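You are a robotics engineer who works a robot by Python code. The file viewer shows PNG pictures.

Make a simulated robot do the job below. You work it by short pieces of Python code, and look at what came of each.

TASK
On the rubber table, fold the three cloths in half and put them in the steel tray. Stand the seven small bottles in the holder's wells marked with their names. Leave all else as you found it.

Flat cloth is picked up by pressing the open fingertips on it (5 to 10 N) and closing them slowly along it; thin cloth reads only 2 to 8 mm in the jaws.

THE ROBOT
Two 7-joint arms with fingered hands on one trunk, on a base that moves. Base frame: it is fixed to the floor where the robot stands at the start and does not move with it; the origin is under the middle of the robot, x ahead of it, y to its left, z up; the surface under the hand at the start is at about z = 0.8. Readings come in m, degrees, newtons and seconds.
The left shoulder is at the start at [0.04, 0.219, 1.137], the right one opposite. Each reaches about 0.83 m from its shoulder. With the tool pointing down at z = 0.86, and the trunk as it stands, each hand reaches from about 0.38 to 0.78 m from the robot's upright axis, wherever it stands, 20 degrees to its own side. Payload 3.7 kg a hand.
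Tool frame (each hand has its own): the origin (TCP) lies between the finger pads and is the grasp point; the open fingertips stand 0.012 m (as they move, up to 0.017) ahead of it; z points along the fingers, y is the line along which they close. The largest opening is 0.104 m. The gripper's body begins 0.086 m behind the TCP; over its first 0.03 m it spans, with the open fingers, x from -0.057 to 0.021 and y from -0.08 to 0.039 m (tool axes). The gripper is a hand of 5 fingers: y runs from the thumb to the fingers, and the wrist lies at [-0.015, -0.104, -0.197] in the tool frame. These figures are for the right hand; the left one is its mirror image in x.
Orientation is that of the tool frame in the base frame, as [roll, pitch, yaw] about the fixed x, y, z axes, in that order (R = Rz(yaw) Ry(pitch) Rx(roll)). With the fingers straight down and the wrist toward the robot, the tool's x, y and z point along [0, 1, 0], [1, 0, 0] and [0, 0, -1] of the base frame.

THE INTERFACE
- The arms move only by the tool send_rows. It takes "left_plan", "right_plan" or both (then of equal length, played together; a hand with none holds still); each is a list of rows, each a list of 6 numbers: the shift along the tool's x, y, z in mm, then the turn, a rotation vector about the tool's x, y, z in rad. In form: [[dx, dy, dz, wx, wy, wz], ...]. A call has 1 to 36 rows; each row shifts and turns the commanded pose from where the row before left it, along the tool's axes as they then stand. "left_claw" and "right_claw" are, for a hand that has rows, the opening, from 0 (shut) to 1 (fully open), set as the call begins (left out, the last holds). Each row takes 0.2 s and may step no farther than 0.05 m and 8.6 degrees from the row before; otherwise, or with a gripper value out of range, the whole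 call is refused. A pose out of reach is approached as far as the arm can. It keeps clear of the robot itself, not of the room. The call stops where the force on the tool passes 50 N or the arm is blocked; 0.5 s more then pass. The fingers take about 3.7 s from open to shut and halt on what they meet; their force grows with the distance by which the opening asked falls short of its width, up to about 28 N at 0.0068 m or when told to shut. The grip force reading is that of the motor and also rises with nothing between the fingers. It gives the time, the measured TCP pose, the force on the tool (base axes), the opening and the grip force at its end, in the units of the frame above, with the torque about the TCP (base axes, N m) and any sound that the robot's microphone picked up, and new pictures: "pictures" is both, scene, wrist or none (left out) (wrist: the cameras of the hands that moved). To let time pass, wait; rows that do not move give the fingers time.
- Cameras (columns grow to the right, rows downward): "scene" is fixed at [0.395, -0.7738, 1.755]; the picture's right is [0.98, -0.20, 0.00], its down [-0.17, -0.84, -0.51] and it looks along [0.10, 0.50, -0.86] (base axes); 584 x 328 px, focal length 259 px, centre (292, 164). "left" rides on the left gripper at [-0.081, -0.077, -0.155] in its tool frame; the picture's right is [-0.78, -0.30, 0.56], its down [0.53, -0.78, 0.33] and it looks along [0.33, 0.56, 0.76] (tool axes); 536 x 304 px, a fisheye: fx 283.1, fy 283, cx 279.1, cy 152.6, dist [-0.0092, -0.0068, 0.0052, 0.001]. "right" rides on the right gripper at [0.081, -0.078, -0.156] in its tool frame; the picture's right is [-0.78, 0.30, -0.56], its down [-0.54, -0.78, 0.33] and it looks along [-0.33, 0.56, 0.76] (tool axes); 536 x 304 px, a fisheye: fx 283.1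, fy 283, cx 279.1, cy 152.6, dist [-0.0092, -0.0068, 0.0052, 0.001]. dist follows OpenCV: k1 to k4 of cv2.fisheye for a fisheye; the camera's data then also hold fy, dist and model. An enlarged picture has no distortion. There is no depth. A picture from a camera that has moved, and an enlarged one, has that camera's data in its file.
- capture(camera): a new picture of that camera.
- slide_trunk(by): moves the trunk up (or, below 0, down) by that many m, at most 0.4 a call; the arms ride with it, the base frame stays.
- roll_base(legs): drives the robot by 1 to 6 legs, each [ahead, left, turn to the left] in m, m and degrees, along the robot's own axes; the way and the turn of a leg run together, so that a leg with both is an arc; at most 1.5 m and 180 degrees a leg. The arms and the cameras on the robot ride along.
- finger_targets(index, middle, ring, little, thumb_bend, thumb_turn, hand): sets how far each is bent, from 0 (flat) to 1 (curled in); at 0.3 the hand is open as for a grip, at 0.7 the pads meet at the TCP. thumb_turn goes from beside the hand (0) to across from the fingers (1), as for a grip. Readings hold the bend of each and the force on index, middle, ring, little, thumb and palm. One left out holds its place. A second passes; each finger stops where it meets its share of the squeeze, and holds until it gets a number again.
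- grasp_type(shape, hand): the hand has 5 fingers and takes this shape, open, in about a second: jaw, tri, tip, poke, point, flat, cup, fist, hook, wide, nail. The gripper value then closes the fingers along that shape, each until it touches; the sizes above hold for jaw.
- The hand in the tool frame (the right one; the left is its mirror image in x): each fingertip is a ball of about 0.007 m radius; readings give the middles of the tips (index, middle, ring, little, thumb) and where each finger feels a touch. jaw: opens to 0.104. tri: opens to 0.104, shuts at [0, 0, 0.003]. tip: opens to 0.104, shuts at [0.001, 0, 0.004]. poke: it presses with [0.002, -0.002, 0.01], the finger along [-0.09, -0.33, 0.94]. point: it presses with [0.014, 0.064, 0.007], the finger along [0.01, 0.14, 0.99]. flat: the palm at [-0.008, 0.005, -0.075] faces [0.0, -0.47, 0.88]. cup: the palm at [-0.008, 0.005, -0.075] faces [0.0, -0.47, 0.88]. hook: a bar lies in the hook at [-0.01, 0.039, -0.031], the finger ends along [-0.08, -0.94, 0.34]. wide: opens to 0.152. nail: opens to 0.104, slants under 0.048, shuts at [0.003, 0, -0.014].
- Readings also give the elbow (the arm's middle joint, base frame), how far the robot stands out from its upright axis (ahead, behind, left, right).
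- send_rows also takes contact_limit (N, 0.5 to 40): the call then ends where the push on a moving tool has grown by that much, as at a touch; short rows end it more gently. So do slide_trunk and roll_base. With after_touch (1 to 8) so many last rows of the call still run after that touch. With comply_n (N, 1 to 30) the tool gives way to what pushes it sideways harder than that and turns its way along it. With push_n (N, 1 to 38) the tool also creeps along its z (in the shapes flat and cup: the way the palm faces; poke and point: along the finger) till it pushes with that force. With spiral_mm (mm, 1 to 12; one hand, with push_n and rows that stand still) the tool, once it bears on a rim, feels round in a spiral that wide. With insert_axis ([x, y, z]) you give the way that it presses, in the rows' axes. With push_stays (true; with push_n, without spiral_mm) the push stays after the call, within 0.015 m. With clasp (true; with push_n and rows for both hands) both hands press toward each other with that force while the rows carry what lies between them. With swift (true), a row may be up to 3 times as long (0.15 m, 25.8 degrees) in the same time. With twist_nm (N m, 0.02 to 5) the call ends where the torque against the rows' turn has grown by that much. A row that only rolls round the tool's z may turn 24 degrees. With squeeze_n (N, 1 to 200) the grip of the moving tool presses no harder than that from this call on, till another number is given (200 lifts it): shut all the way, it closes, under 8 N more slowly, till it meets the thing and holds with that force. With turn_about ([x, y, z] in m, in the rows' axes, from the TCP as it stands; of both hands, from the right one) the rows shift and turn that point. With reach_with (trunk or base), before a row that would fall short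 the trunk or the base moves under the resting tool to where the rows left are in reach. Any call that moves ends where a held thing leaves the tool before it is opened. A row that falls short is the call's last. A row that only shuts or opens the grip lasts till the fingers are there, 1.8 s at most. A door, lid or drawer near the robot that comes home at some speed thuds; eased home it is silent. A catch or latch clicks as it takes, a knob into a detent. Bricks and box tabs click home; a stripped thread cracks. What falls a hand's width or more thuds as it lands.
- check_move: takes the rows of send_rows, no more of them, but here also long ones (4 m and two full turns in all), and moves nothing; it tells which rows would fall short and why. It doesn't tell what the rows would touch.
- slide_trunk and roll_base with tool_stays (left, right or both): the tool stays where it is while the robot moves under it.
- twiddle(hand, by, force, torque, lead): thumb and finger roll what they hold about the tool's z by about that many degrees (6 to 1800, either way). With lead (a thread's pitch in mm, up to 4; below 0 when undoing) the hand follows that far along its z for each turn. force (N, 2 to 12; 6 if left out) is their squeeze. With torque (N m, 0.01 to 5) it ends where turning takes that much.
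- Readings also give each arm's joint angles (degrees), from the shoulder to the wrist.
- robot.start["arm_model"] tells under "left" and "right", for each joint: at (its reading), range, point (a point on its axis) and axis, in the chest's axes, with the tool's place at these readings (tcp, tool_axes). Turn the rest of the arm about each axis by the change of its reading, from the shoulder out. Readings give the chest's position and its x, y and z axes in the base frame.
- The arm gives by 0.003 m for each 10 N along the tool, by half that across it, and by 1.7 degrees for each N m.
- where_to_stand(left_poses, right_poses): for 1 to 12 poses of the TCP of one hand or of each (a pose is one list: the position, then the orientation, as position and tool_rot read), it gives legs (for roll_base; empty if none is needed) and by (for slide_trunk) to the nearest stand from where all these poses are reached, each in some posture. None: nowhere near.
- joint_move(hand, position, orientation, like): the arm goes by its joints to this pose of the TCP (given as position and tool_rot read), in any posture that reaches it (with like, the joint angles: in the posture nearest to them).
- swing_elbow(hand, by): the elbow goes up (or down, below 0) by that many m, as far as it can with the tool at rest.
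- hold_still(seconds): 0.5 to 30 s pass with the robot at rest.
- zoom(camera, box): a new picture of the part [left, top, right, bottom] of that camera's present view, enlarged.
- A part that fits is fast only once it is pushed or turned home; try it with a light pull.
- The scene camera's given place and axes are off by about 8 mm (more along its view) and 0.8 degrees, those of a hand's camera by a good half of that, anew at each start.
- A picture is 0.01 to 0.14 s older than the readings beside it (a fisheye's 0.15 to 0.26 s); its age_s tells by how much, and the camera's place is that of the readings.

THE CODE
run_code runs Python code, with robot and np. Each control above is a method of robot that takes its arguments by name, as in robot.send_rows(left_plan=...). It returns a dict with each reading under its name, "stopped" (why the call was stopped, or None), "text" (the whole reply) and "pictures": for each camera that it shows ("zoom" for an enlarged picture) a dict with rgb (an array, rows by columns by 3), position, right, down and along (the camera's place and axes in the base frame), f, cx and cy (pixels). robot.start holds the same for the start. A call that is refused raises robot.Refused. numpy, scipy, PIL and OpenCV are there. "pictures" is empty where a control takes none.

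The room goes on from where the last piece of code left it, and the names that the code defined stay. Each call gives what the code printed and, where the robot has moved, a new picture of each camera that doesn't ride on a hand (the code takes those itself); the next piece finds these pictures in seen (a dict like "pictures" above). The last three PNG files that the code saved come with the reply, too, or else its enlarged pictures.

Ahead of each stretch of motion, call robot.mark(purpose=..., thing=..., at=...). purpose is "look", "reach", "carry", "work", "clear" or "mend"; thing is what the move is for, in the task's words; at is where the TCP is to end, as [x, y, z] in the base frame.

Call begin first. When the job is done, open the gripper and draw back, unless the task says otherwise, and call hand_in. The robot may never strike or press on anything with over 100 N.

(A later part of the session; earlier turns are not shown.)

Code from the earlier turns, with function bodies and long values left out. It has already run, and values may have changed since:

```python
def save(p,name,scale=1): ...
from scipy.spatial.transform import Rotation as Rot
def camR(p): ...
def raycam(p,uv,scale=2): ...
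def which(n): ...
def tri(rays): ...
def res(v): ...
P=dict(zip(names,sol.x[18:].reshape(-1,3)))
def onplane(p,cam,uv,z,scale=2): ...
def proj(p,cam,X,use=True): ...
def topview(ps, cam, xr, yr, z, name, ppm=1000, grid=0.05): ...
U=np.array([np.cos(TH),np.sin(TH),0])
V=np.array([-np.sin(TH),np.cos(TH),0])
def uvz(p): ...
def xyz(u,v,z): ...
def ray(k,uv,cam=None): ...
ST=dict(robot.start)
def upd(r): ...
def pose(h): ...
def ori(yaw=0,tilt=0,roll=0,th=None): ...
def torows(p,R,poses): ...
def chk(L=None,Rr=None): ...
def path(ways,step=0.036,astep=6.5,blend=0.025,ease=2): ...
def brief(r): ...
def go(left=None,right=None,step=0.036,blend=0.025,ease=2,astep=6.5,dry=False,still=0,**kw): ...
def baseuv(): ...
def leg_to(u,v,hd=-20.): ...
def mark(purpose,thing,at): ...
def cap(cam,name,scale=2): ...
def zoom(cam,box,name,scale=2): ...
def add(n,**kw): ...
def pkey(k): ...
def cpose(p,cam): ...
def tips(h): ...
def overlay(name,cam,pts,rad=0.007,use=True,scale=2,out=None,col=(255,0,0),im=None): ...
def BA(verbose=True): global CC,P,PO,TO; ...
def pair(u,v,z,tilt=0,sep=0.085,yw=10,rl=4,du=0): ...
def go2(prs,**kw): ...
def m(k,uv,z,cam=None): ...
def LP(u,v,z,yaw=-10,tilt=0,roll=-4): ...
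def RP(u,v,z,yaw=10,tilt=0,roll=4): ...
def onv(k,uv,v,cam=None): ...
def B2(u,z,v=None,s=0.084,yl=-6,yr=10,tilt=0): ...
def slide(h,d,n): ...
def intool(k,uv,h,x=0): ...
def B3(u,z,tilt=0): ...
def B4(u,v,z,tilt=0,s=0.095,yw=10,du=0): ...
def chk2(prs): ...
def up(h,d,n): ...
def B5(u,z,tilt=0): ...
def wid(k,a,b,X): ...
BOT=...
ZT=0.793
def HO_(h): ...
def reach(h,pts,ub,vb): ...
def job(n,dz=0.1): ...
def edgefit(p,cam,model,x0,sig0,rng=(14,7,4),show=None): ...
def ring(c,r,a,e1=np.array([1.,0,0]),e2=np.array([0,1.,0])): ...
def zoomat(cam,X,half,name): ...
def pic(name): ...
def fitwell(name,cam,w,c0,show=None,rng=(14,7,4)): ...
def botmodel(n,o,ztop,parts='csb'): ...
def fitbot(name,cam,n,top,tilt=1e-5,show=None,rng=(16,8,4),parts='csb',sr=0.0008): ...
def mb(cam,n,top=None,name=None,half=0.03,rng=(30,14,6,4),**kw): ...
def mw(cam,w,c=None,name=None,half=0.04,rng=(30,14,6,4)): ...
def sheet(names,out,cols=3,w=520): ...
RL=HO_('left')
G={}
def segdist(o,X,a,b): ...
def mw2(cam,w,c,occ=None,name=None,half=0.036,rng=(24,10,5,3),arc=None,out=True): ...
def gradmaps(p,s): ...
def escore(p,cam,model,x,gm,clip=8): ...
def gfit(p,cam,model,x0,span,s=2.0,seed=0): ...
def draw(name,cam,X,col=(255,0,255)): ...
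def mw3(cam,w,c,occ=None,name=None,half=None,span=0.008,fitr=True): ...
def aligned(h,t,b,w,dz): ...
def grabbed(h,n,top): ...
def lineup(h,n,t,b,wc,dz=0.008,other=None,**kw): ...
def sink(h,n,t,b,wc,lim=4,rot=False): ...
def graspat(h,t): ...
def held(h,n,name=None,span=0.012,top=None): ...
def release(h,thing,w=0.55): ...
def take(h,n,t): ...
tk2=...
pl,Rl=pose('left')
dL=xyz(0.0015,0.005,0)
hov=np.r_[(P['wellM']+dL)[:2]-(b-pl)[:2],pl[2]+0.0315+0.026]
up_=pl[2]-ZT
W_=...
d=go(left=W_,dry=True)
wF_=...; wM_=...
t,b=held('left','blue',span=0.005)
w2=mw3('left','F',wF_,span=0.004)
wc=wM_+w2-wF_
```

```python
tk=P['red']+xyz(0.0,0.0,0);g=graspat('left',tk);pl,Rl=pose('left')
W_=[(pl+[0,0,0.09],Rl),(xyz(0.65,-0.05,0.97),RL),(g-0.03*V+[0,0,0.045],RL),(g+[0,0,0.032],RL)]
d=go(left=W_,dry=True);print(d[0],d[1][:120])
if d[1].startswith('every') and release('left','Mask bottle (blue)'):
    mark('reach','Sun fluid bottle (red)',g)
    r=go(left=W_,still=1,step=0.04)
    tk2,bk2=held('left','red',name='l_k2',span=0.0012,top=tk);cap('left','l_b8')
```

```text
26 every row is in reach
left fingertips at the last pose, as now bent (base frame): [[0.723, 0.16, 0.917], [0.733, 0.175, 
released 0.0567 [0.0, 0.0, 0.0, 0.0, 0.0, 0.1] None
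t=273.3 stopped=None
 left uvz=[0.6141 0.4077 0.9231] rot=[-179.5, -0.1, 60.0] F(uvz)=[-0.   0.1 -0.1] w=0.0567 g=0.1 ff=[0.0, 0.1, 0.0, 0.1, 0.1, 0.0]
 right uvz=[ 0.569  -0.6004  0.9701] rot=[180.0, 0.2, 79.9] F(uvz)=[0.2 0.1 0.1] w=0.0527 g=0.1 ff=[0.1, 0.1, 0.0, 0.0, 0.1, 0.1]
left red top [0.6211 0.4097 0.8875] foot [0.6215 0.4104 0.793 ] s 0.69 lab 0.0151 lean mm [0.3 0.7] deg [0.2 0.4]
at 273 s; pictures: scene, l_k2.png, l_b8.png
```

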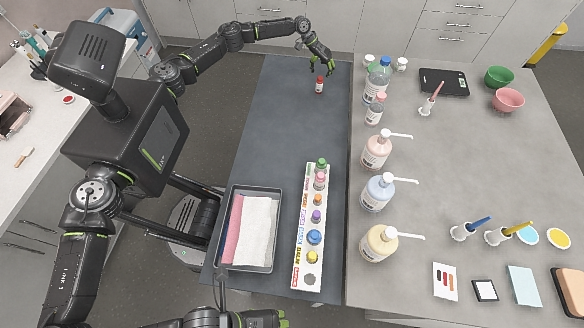

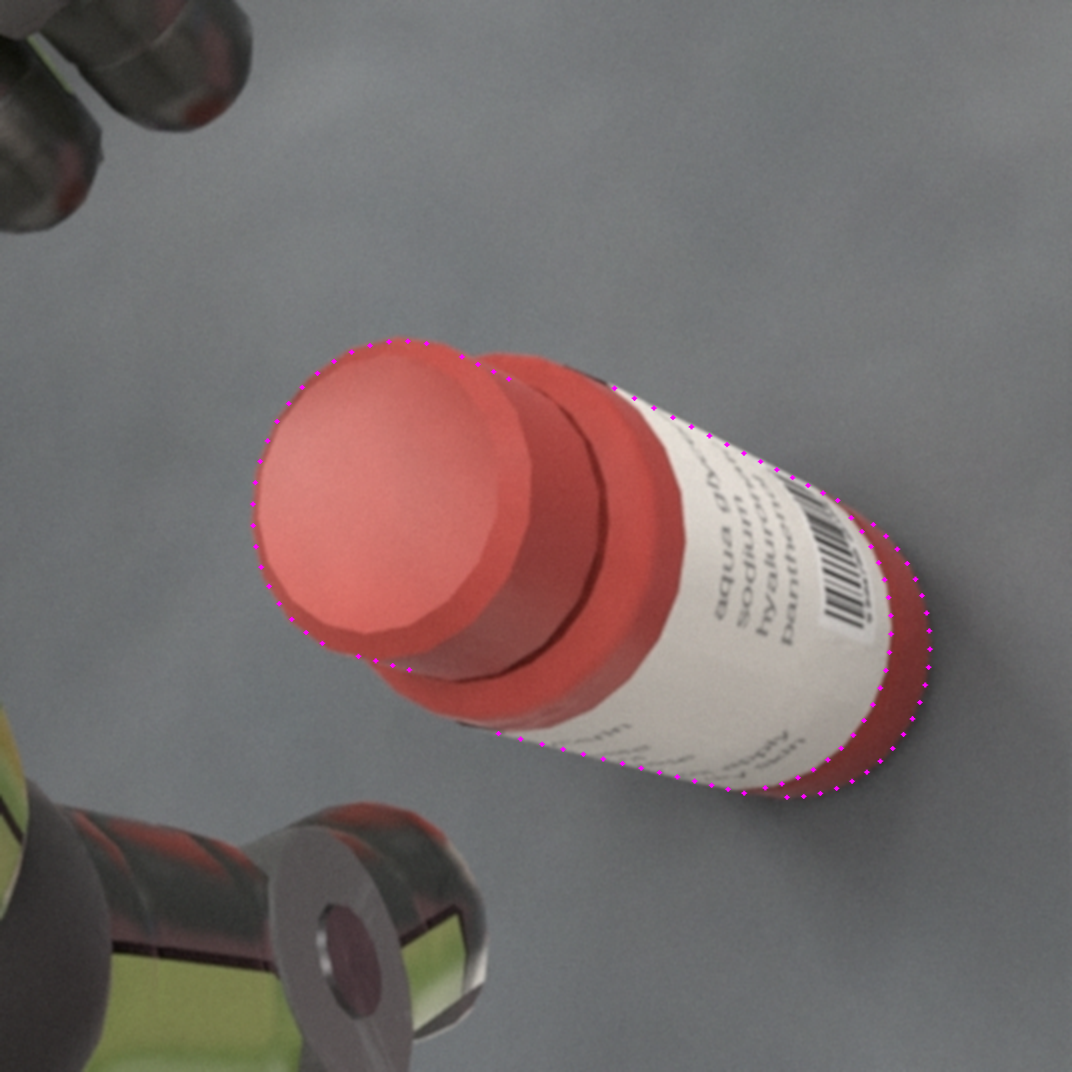

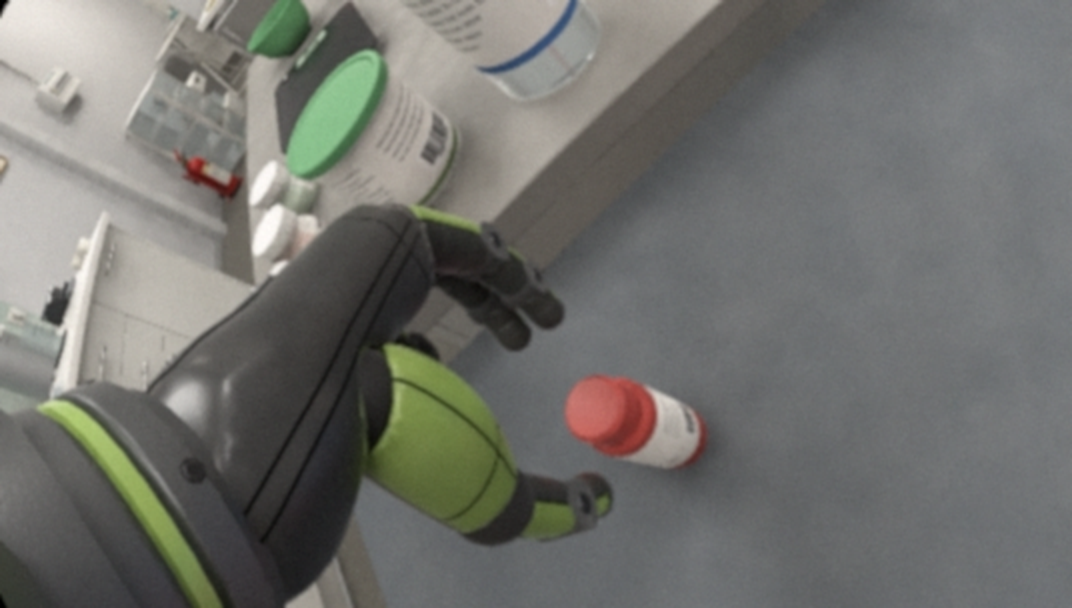

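```python
t,b=take('left','red',tk2+xyz(0.0003,0.0003,0))
cap('right','r_room');print(uvz(np.array(ST['right_elbow'])),ST['stands out'],baseuv())
print(reach('left',[np.r_[P['wellF'][:2],1.03],np.r_[P['wellF'][:2],0.897]],0.067,-0.30),reach('left',[np.r_[P['wellF'][:2],1.03],np.r_[P['wellF'][:2],0.897]],0.067,-0.32))
```

```text
[0.6149 0.4073 0.89  ]
t=274.1 stopped=None
 left uvz=[0.6156 0.4075 0.8902] rot=[179.5, 0.2, 59.9] F(uvz)=[ 0.4 -0.1  0. ] w=0.0567 g=0.1 ff=[0.0, 0.1, 0.0, 0.0, 0.0, 0.1]
 right uvz=[ 0.5692 -0.6001  0.9701] rot=[180.0, 0.2, 79.9] F(uvz)=[0.2 0.2 0. ] w=0.0527 g=0.0 ff=[0.0, 0.1, 0.1, 0.0, 0.1, 0.1]
t=276.4 stopped=None
 left uvz=[0.6155 0.4074 0.8906] rot=[179.5, 0.1, 59.9] F(uvz)=[ 0.1 -0.1  0. ] w=0.0205 g=12.1 ff=[5.1, 5.3, 0.0, 0.0, 11.3, 0.0]
 right uvz=[ 0.569  -0.6004  0.9701] rot=[180.0, 0.2, 79.9] F(uvz)=[0. 0. 0.] w=0.0527 g=0.1 ff=[0.0, 0.0, 0.0, 0.0, 0.0, 0.0]
[[-0.0088, 0.017, 0.0034], [0.0088, 0.0156, 0.0037], [0.0249, -0.0081, -0.0605], [0.0358, -0.0073, -0.066], [-0.0014, -0.0195, 0.0028]] [[-0.0066, 0.0134, 0.0041], [0.0068, 0.0109, 0.0039], None, None, [-0.0015, -0.0132, 0.0028]]
left red top [0.6209 0.409  0.8875] foot [0.6203 0.4098 0.793 ] s 0.66 lab 0.0150 lean mm [-0.5  0.8] deg [-0.3  0.5]
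tip circle [-0.0013 -0.0005] 0.019 camera top in tool [0.0026 0.005  0.0032]
[ 0.18992165 -0.71740796  1.1211    ] [0.6, 0.36, 0.69, 0.59] (array([ 0.06699553, -0.19196296]), -20.4)
left hand would fall short: row 1 (row 1: joint 2 at its end (1 is at the shoulder); short by 0.006 m and 0.0 degrees; another posture of the arm reaches the last pose; with reach_with the robot looks for a place from which the ro every row is in reach
at 276 s; pictures: scene, l_h.png, r_room.png
```

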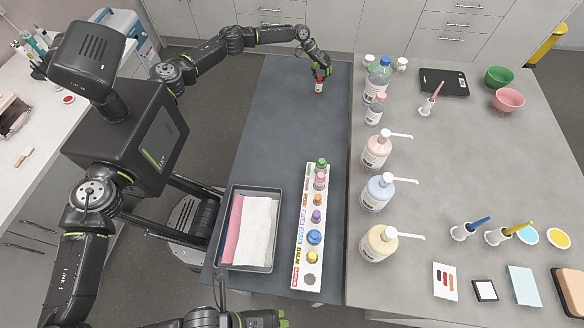

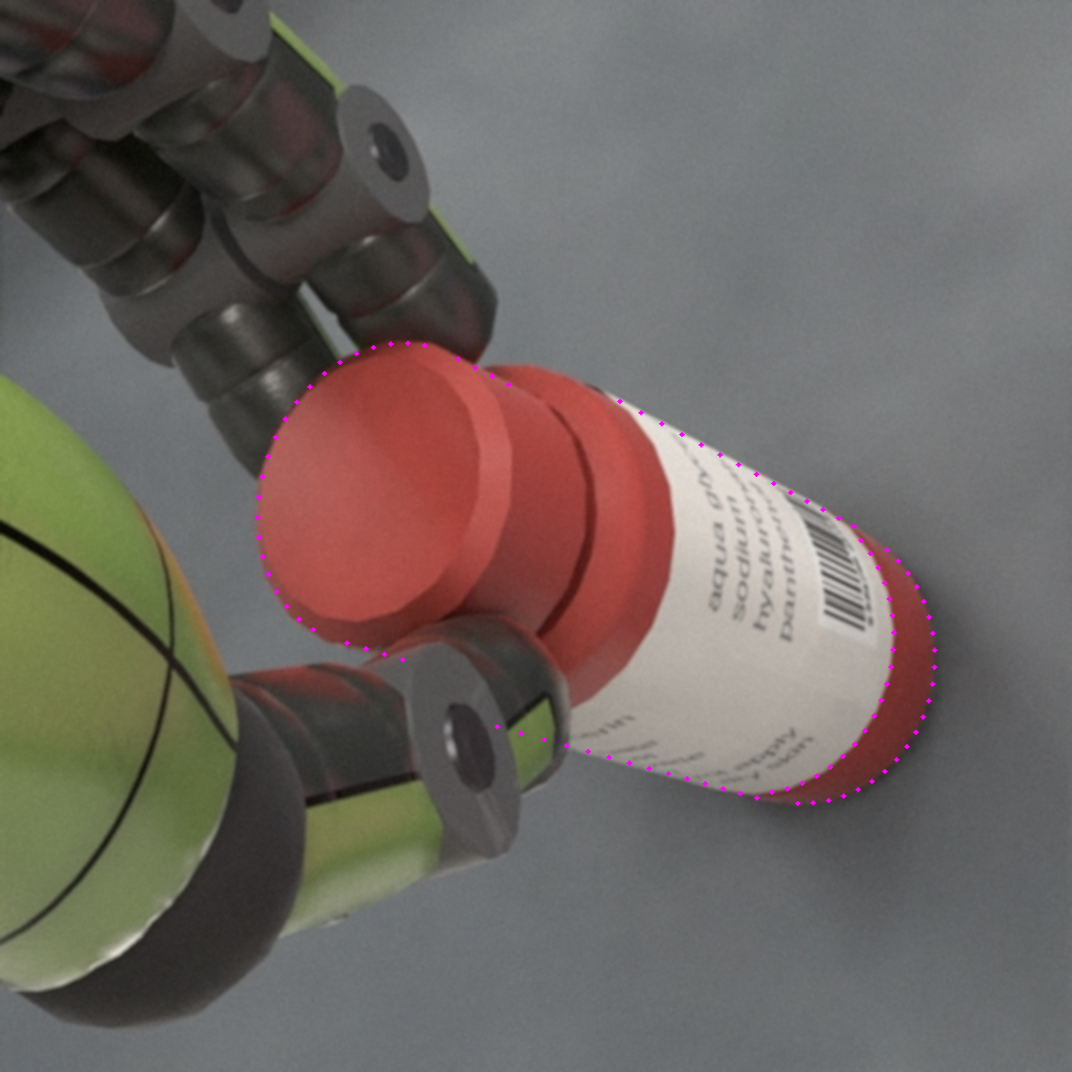

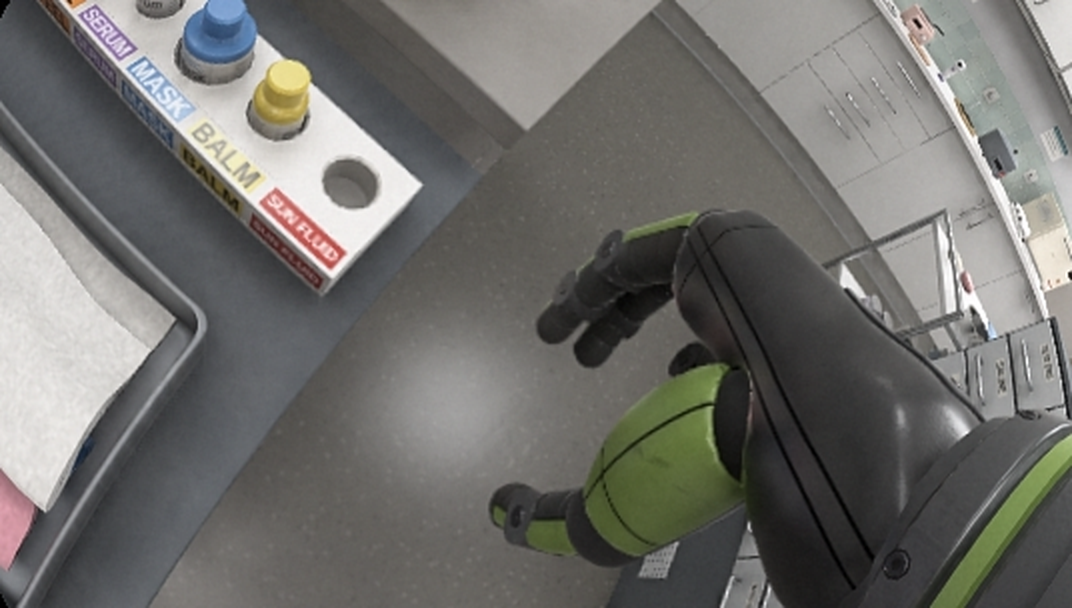

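```python
print('cabinet',m('r_room',(612,603),0.0),m('r_room',(645,555),0.0),m('l_b9',(900,5),0),m('l_b9',(1065,125),0))
zoom('scene',[140,180,320,325],'s_base')
(u0,v0),hd=baseuv();a=np.linspace(0,2*np.pi,120)
for rad,col in((0.2,(0,255,0)),(0.25,(255,255,0)),(0.3,(255,0,0))):
    draw('s_base','scene',np.array([xyz(u0+rad*np.cos(x),v0+rad*np.sin(x),0.15) for x in a]),col)
```

```text
cabinet [ 0.8092 -1.4205  0.    ] [ 0.9706 -1.457   0.    ] [ 1.4759 -1.3105  0.    ] [ 0.8881 -1.2593  0.    ]
at 276 s; pictures: s_base.png
```

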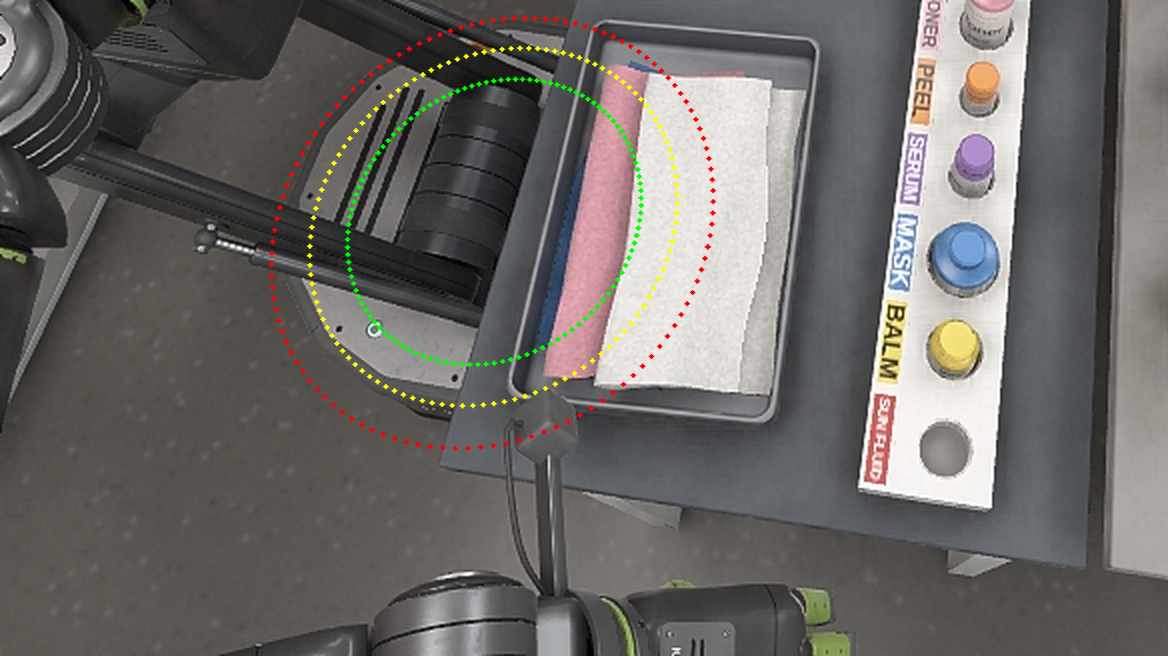

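```python
print('leg foot',m('s_base',(680,528),0),m('s_base',(682,510),0))
def topresent(p,R,ub,vb,hd):
    (u0,v0),h0=baseuv();Q=Rot.from_euler('z',h0-hd,degrees=True).as_matrix();return xyz(u0,v0,0)+Q@(p-xyz(ub,vb,0)),Q@R
wf=P['wellF']+xyz(-0.003,0.004,0)
for ub,vb,hd in((.067,-.192,-38),(.067,-.192,-42),(.067,-.192,-46),(.067,-.24,-35)):
    for yaw in(-10,-25):
        L=[topresent(np.r_[wf[:2],z],ori(yaw),ub,vb,hd) for z in(1.035,0.89)]
        print(ub,vb,hd,yaw,uvz(L[0][0]).round(3),chk(L).split('\n')[0][:170])
```

```text
leg foot [ 0.389  -0.5263  0.    ] [ 0.3866 -0.5049  0.    ]
0.067 -0.192 -38 -10 [ 0.737 -0.276  1.035] every row is in reach
0.067 -0.192 -38 -25 [ 0.737 -0.276  1.035] every row is in reach
0.067 -0.192 -42 -10 [ 0.741 -0.229  1.035] every row is in reach
0.067 -0.192 -42 -25 [ 0.741 -0.229  1.035] every row is in reach
0.067 -0.192 -46 -10 [ 0.742 -0.182  1.035] every row is in reach
0.067 -0.192 -46 -25 [ 0.742 -0.182  1.035] every row is in reach
0.067 -0.24 -35 -10 [ 0.72  -0.265  1.035] every row is in reach
0.067 -0.24 -35 -25 [ 0.72  -0.265  1.035] every row is in reach
at 276 s; pictures: scene
```

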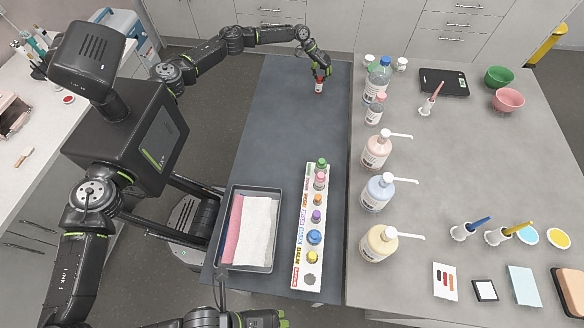

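```python
pl,Rl=pose('left');up_=pl[2]-ZT
mark('carry','Sun fluid bottle (red)',np.r_[wf[:2],0.897])
W_=[(pl+[0,0,0.06],RL),(xyz(0.605,0.1,0.925+up_),ori(-6)),(xyz(0.605,-0.25,0.925+up_),ori(0))]
d=go(left=W_,dry=True);print(d[0],d[1][:100])
if d[1].startswith('every'):
    r=go(left=W_,step=0.04)
    if not r['stopped']:
        r=upd(robot.roll_base(legs=[[0,0,-21.5]]));print(brief(r),baseuv())
        cap('left','l_b9')
        t,b=held('left','red',name='l_h0');wF_=mw3('left','F',P['wellF']+dL,span=0.012,half=0.042)
```

```text
23 every row is in reach
left fingertips at the last pose, as now bent (base frame): [[0.498, -0.457, 1
t=281.8 stopped=None
 left uvz=[ 0.6072 -0.2508  1.0206] rot=[-179.8, -0.3, 70.2] F(uvz)=[ 0.   0.  -0.6] w=0.0197 g=11.8 ff=[5.5, 4.6, 0.0, 0.0, 10.7, 0.0]
 right uvz=[ 0.5691 -0.6017  0.9695] rot=[180.0, 0.2, 79.9] F(uvz)=[-0.   0.1  0.1] w=0.0527 g=0.0 ff=[0.1, 0.0, 0.1, 0.0, 0.0, 0.0]
t=283.2 stopped=None
 left uvz=[ 0.5468 -0.446   1.0207] rot=[-179.8, -0.4, 48.5] F(uvz)=[-0.1 -0.6 -0.9] w=0.0197 g=11.5 ff=[5.5, 4.7, 0.0, 0.0, 10.6, 0.0]
 right uvz=[ 0.3815 -0.7582  0.9696] rot=[179.9, 0.1, 58.2] F(uvz)=[-0.5 -0.3  0.3] w=0.0527 g=0.1 ff=[0.0, 0.1, 0.0, 0.0, 0.0, 0.0] (array([ 0.06619195, -0.19033992]), -42.1)
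left red top [ 0.5516 -0.4449  1.0175] foot [ 0.5513 -0.4428  0.9231] s 0.68 lab 0.0151 lean mm [-0.3  2.1] deg [-0.2  1.3]
left F [ 0.6786 -0.4918  0.8245] Dout 0.0388 (0.0409) s 0.44  d [ -4.4 -12.7   0. ]
at 283 s; pictures: scene, l_b9.png, l_h0.png, l_wF.png
```

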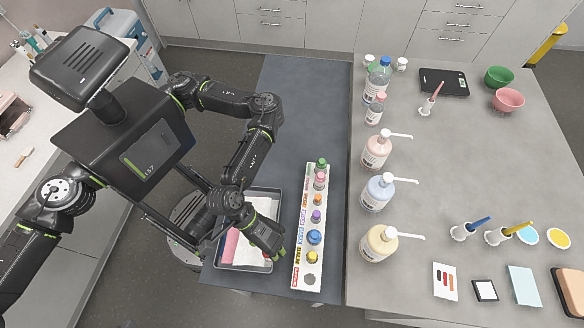

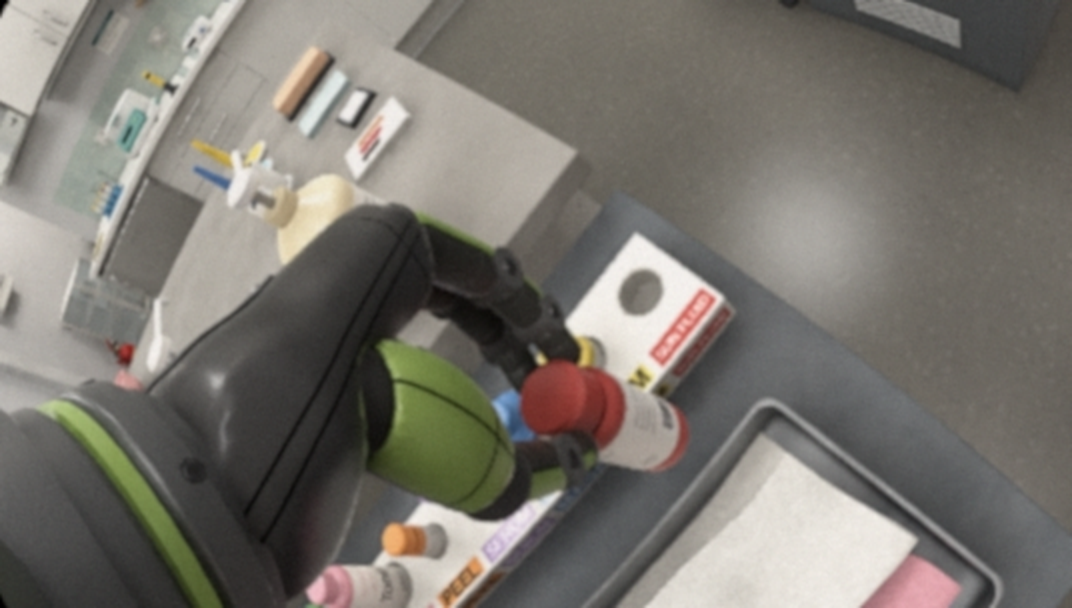

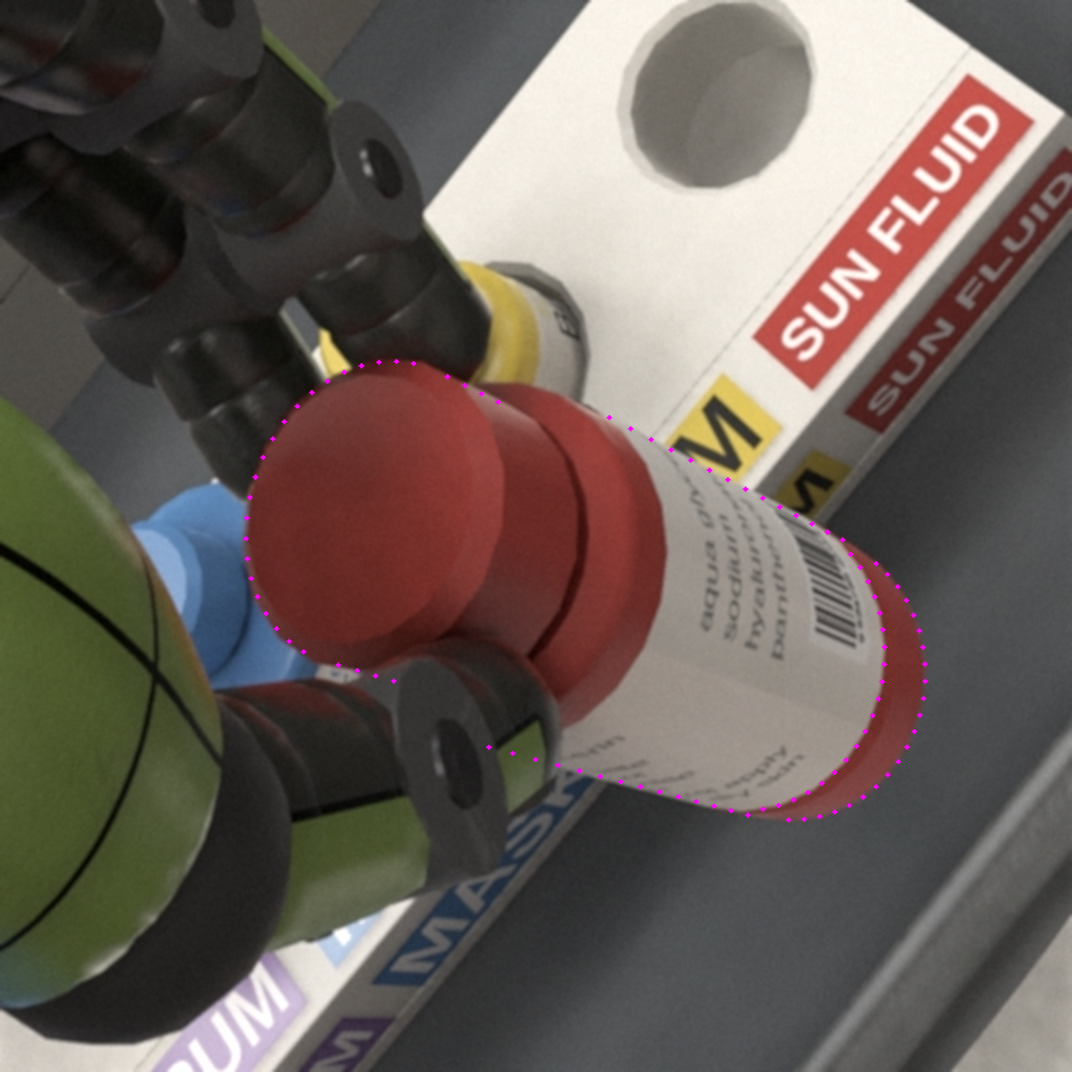

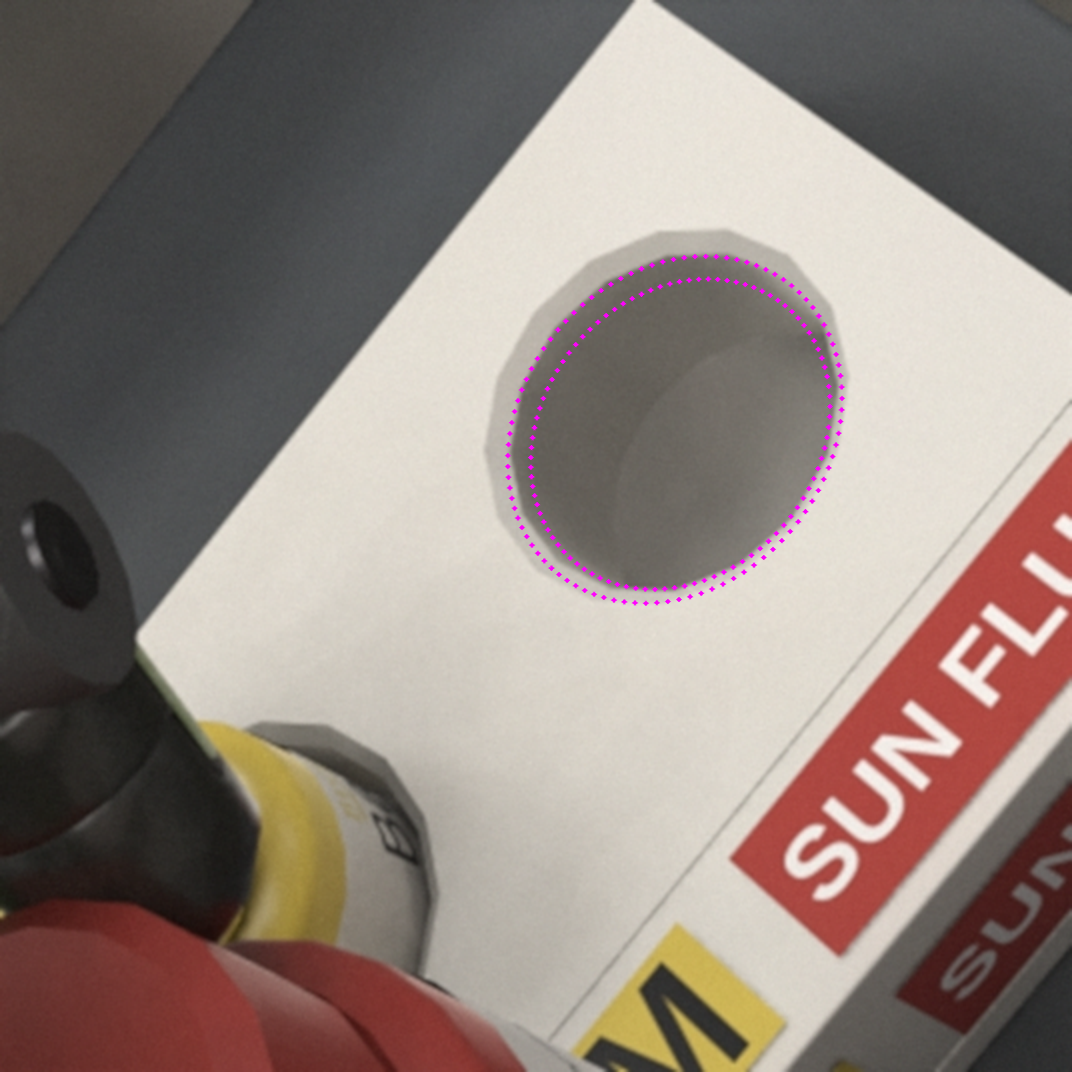

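```python
wF_=mw3('left','F',wF_+xyz(0.0015,0,0),span=0.003,name='l_wF0')
p,R=pose('left');G['red']['top']=R.T@(t-p)
a=aligned('left',t+xyz(-0.0003,0.0006,0),b,wF_,0.02)
W_=[(a[0]+[0,0,0.055]-0.012*U,a[1]),a]
d=go(left=W_,dry=True);print(d[0],d[1][:100])
if d[1].startswith('every'):
    r=go(left=W_,step=0.03,still=1,blend=0.018)
    t,b=held('left','red',span=0.006);wF_=mw3('left','F',wF_,occ=(t,b,BOT['red']['r']),span=0.007)
    sheet(['l_wF0','l_h','l_wF'],'sh1',3,520)
```

```text
left F [ 0.6804 -0.4923  0.8245] Dout 0.0419 (0.0409) s 0.70  d [ -2.6 -13.3   0. ]
8 every row is in reach
left fingertips at the last pose, as now bent (base frame): [[0.472, -0.713, 0
t=285.5 stopped=None
 left uvz=[ 0.6771 -0.4941  0.9422] rot=[179.9, 0.4, 48.4] F(uvz)=[-0.4 -0.1 -0.7] w=0.0197 g=11.7 ff=[5.5, 5.1, 0.0, 0.0, 10.9, 0.0]
 right uvz=[ 0.3821 -0.7579  0.9695] rot=[180.0, 0.2, 58.2] F(uvz)=[ 0.1 -0.1 -0.2] w=0.0527 g=0.0 ff=[0.0, 0.1, 0.0, 0.0, 0.0, 0.1]
left red top [ 0.6822 -0.4932  0.939 ] foot [ 0.6818 -0.4918  0.8445] s 0.72 lab 0.0148 lean mm [-0.4  1.3] deg [-0.2  0.8]
left F [ 0.6883 -0.4913  0.8245] Dout 0.0381 (0.0409) s 0.23  d [  5.2 -12.3   0. ]
at 285 s; pictures: scene, l_h.png, l_wF.png, sh1.png
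```

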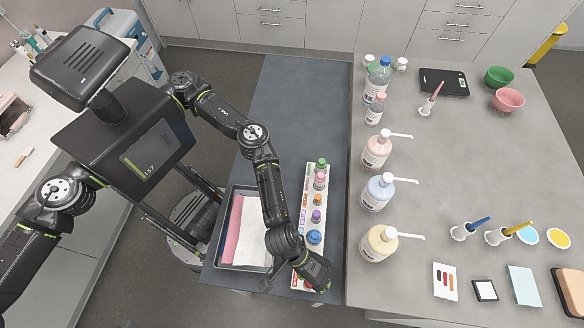

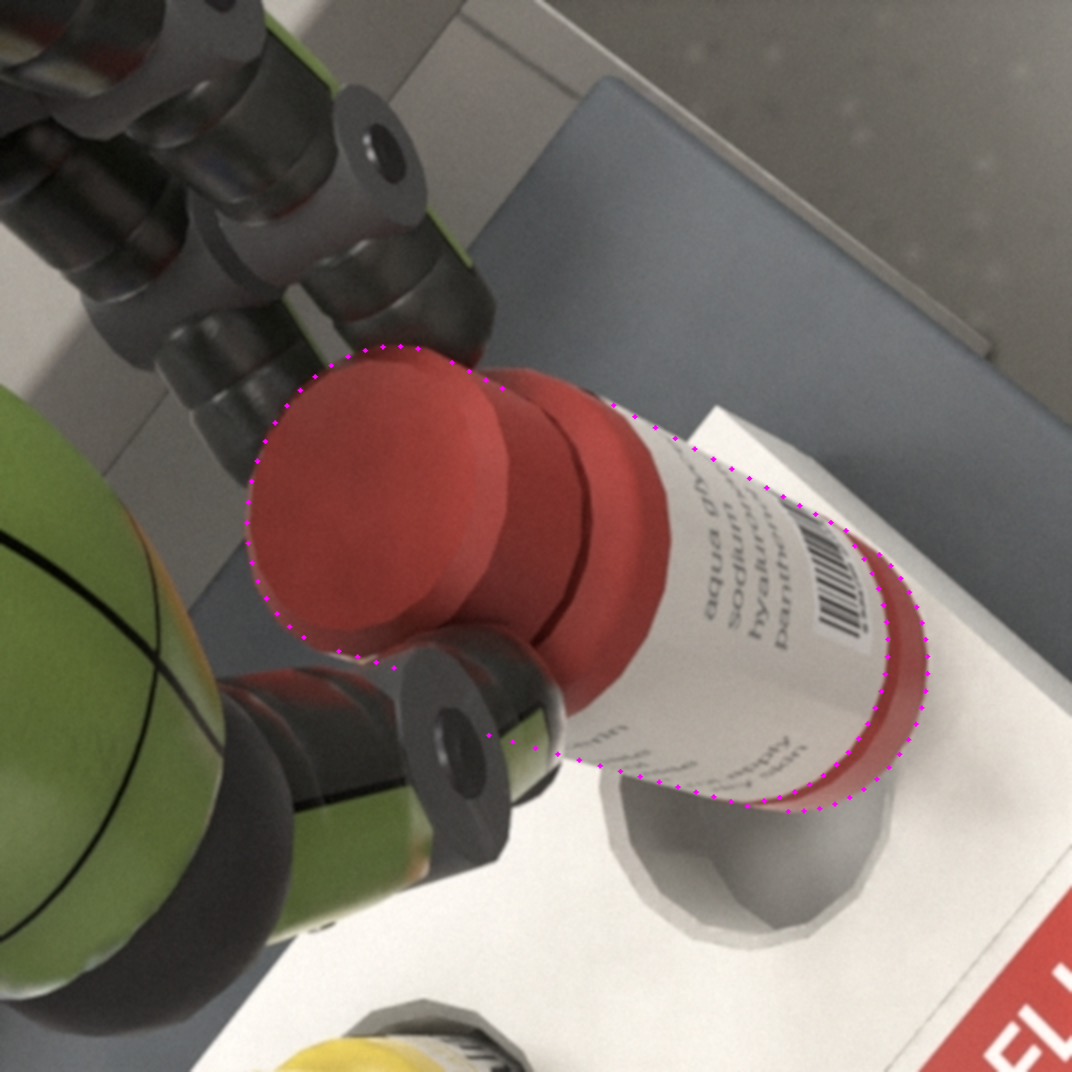

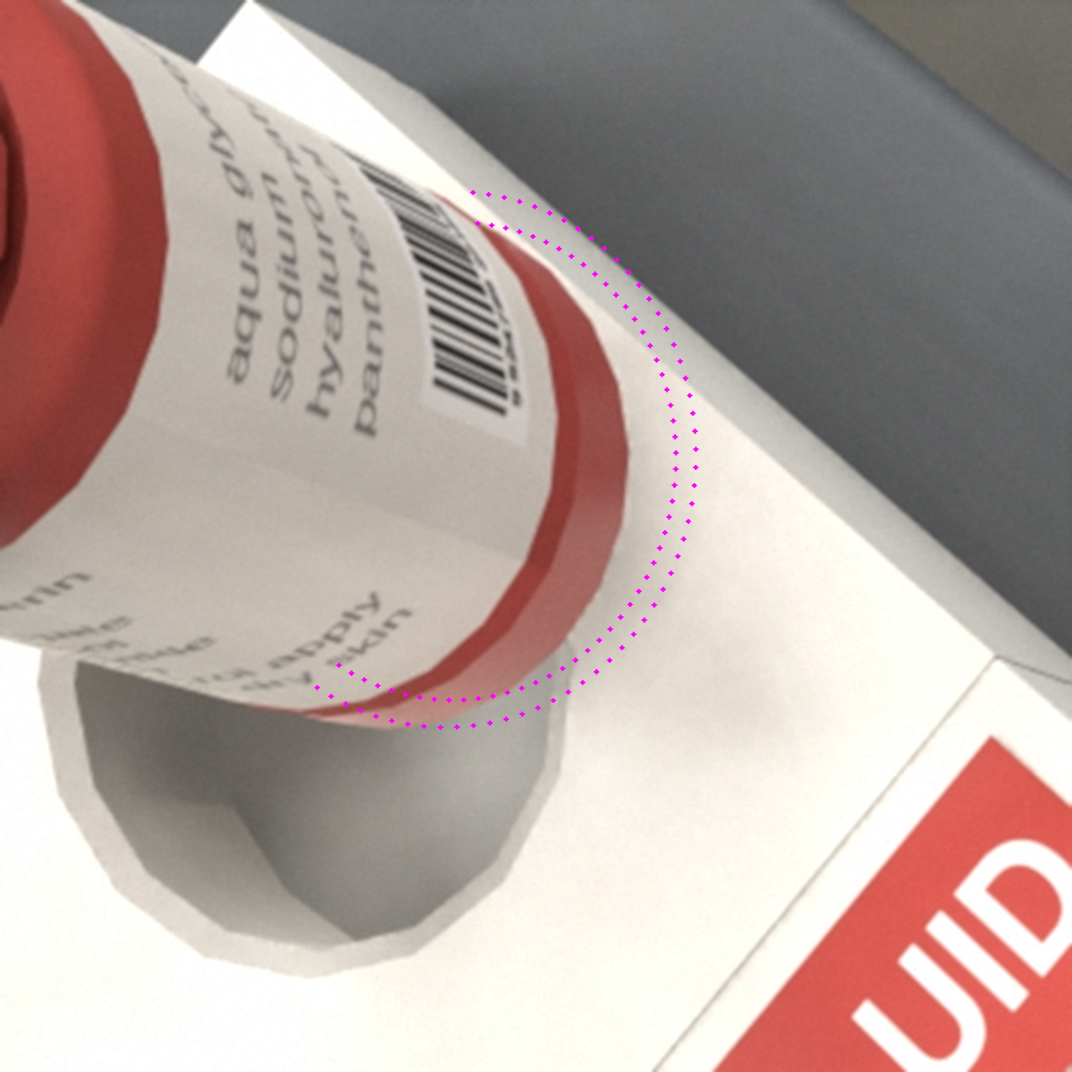

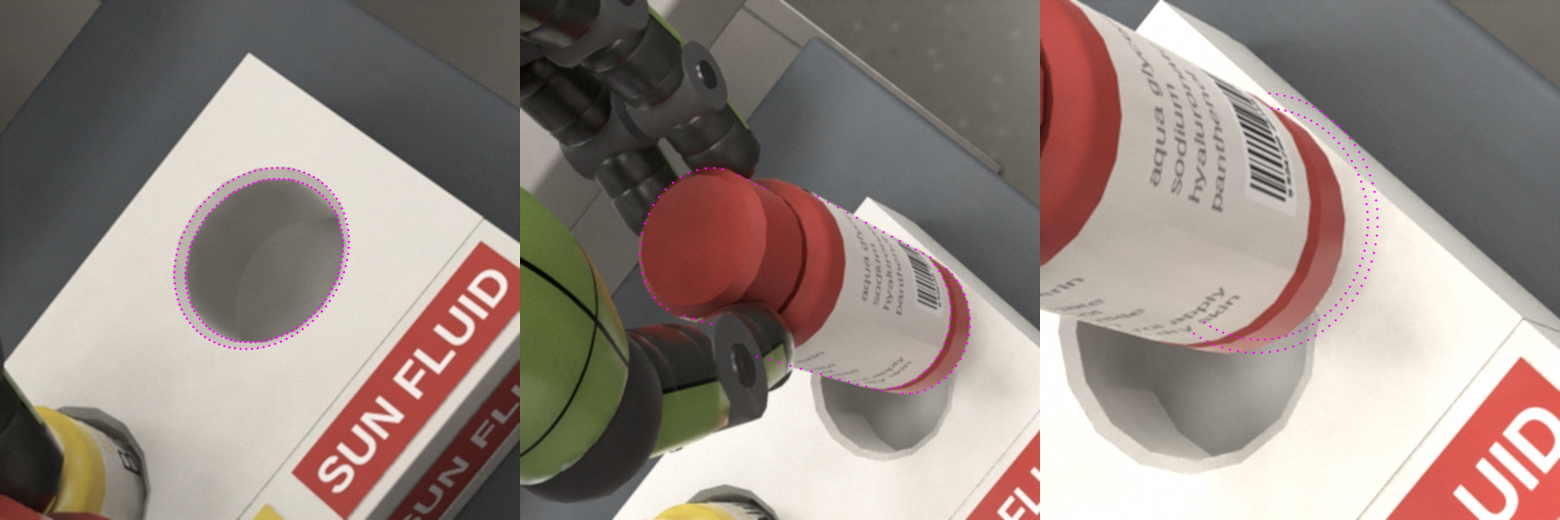

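```python
c0=xyz(*m('l_wF',(303,725),0.8245));print(uvz(c0))
wF_=mw3('left','F',c0,occ=(t,b,BOT['red']['r']),span=0.004,name='l_wF2')
zoom('scene',[275,220,340,298],'zh3');zoom('scene',[280,155,345,230],'zh4')
sheet(['zh2','zh3','zh1','zh4'],'sh1',2,780)
```

```text
[ 0.6831 -0.4701  0.8245]
left F [ 0.6862 -0.4726  0.8245] Dout 0.0420 (0.0409) s 0.59  d [3.1 6.4 0. ]
at 285 s; pictures: zh3.png, zh4.png, sh1.png
```

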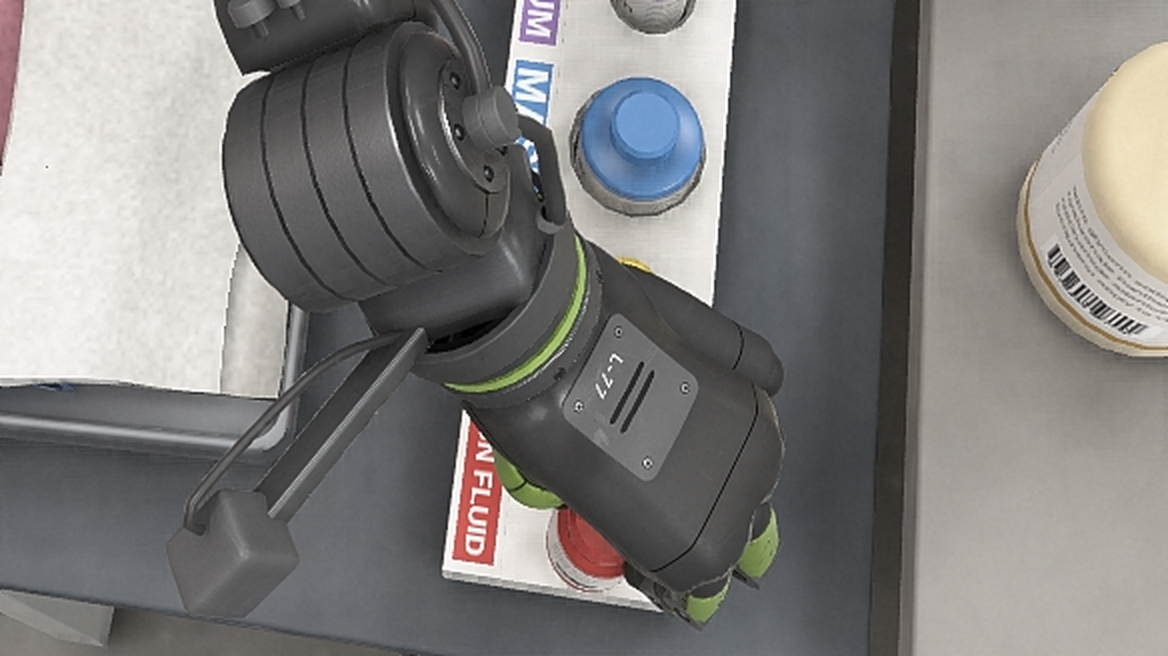

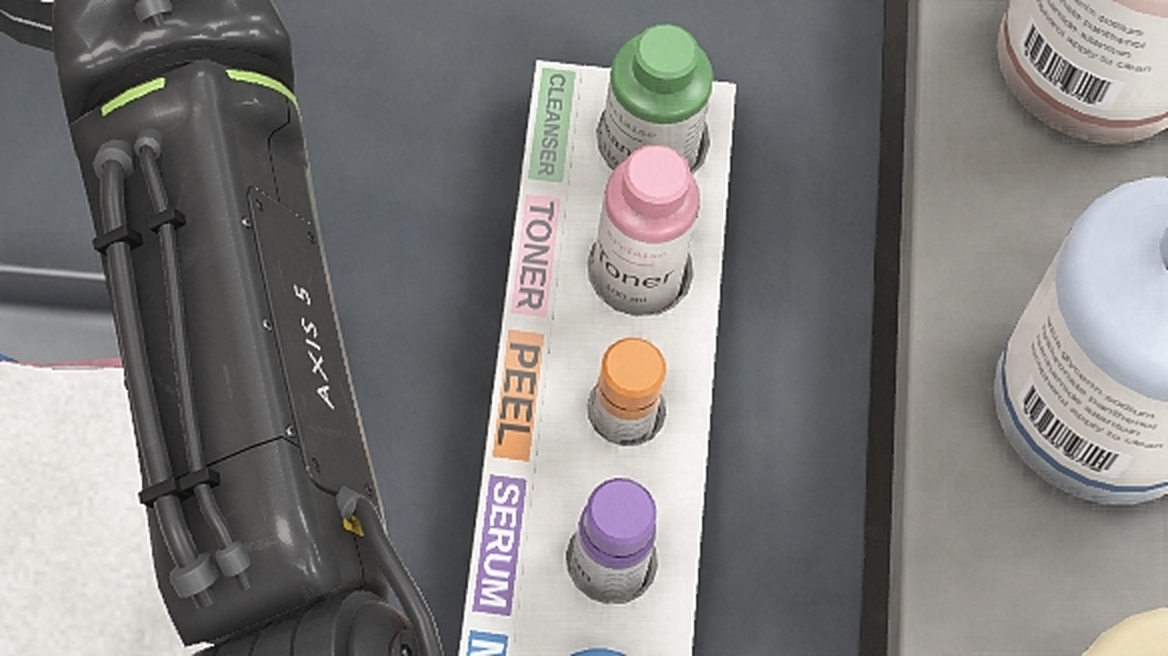

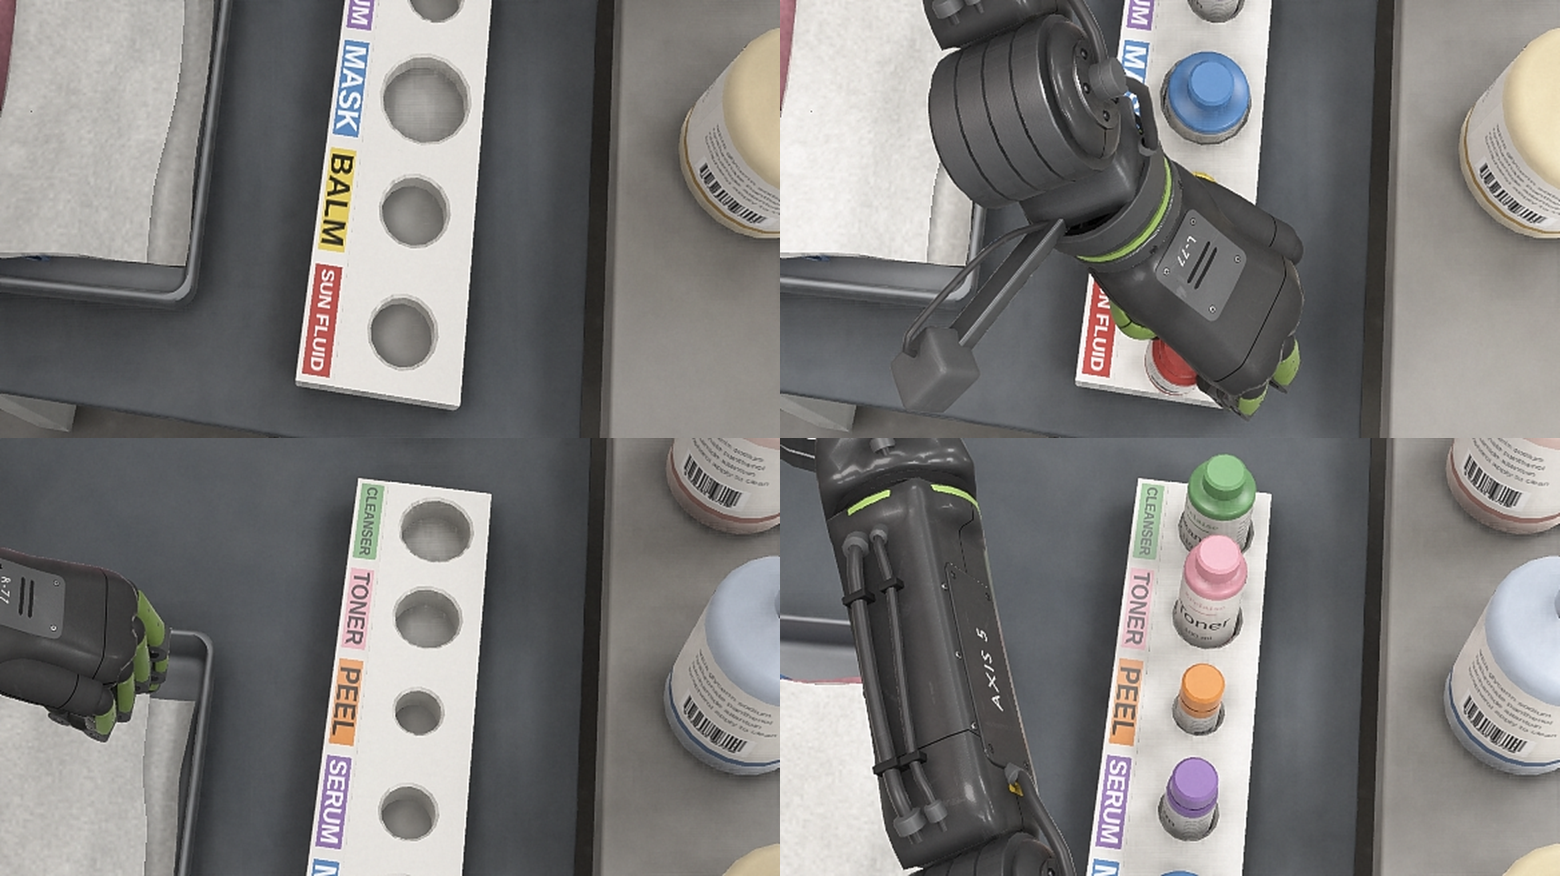

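```python
lineup('left','red',t+xyz(-0.0003,0.0006,0),b,wF_,dz=0.011,still=2)
t,b=held('left','red',span=0.005);wc=mw3('left','F',wF_,occ=(t,b,BOT['red']['r']),span=0.004,fitr=True)
sheet(['l_h','l_wF'],'sh1',2,700)
```

```text
t=286.5 stopped=None
 left uvz=[ 0.6801 -0.4744  0.9331] rot=[179.7, 0.7, 48.3] F(uvz)=[ 0.2 -0.  -0.3] w=0.0197 g=11.9 ff=[5.5, 5.0, 0.1, 0.1, 10.9, 0.0]
 right uvz=[ 0.382  -0.7582  0.9693] rot=[180.0, 0.1, 58.2] F(uvz)=[ 0.3 -0.1 -0.2] w=0.0527 g=0.0 ff=[0.0, 0.0, 0.0, 0.0, 0.1, 0.1]
left red top [ 0.6852 -0.4734  0.9299] foot [ 0.6849 -0.4726  0.8354] s 0.65 lab 0.0152 lean mm [-0.4  0.8] deg [-0.2  0.5]
left F [ 0.6853 -0.4733  0.8245] Dout 0.0419 (0.0409) s 0.56  d [2.2 5.7 0. ]
at 287 s; pictures: scene, l_h.png, l_wF.png, sh1.png
```

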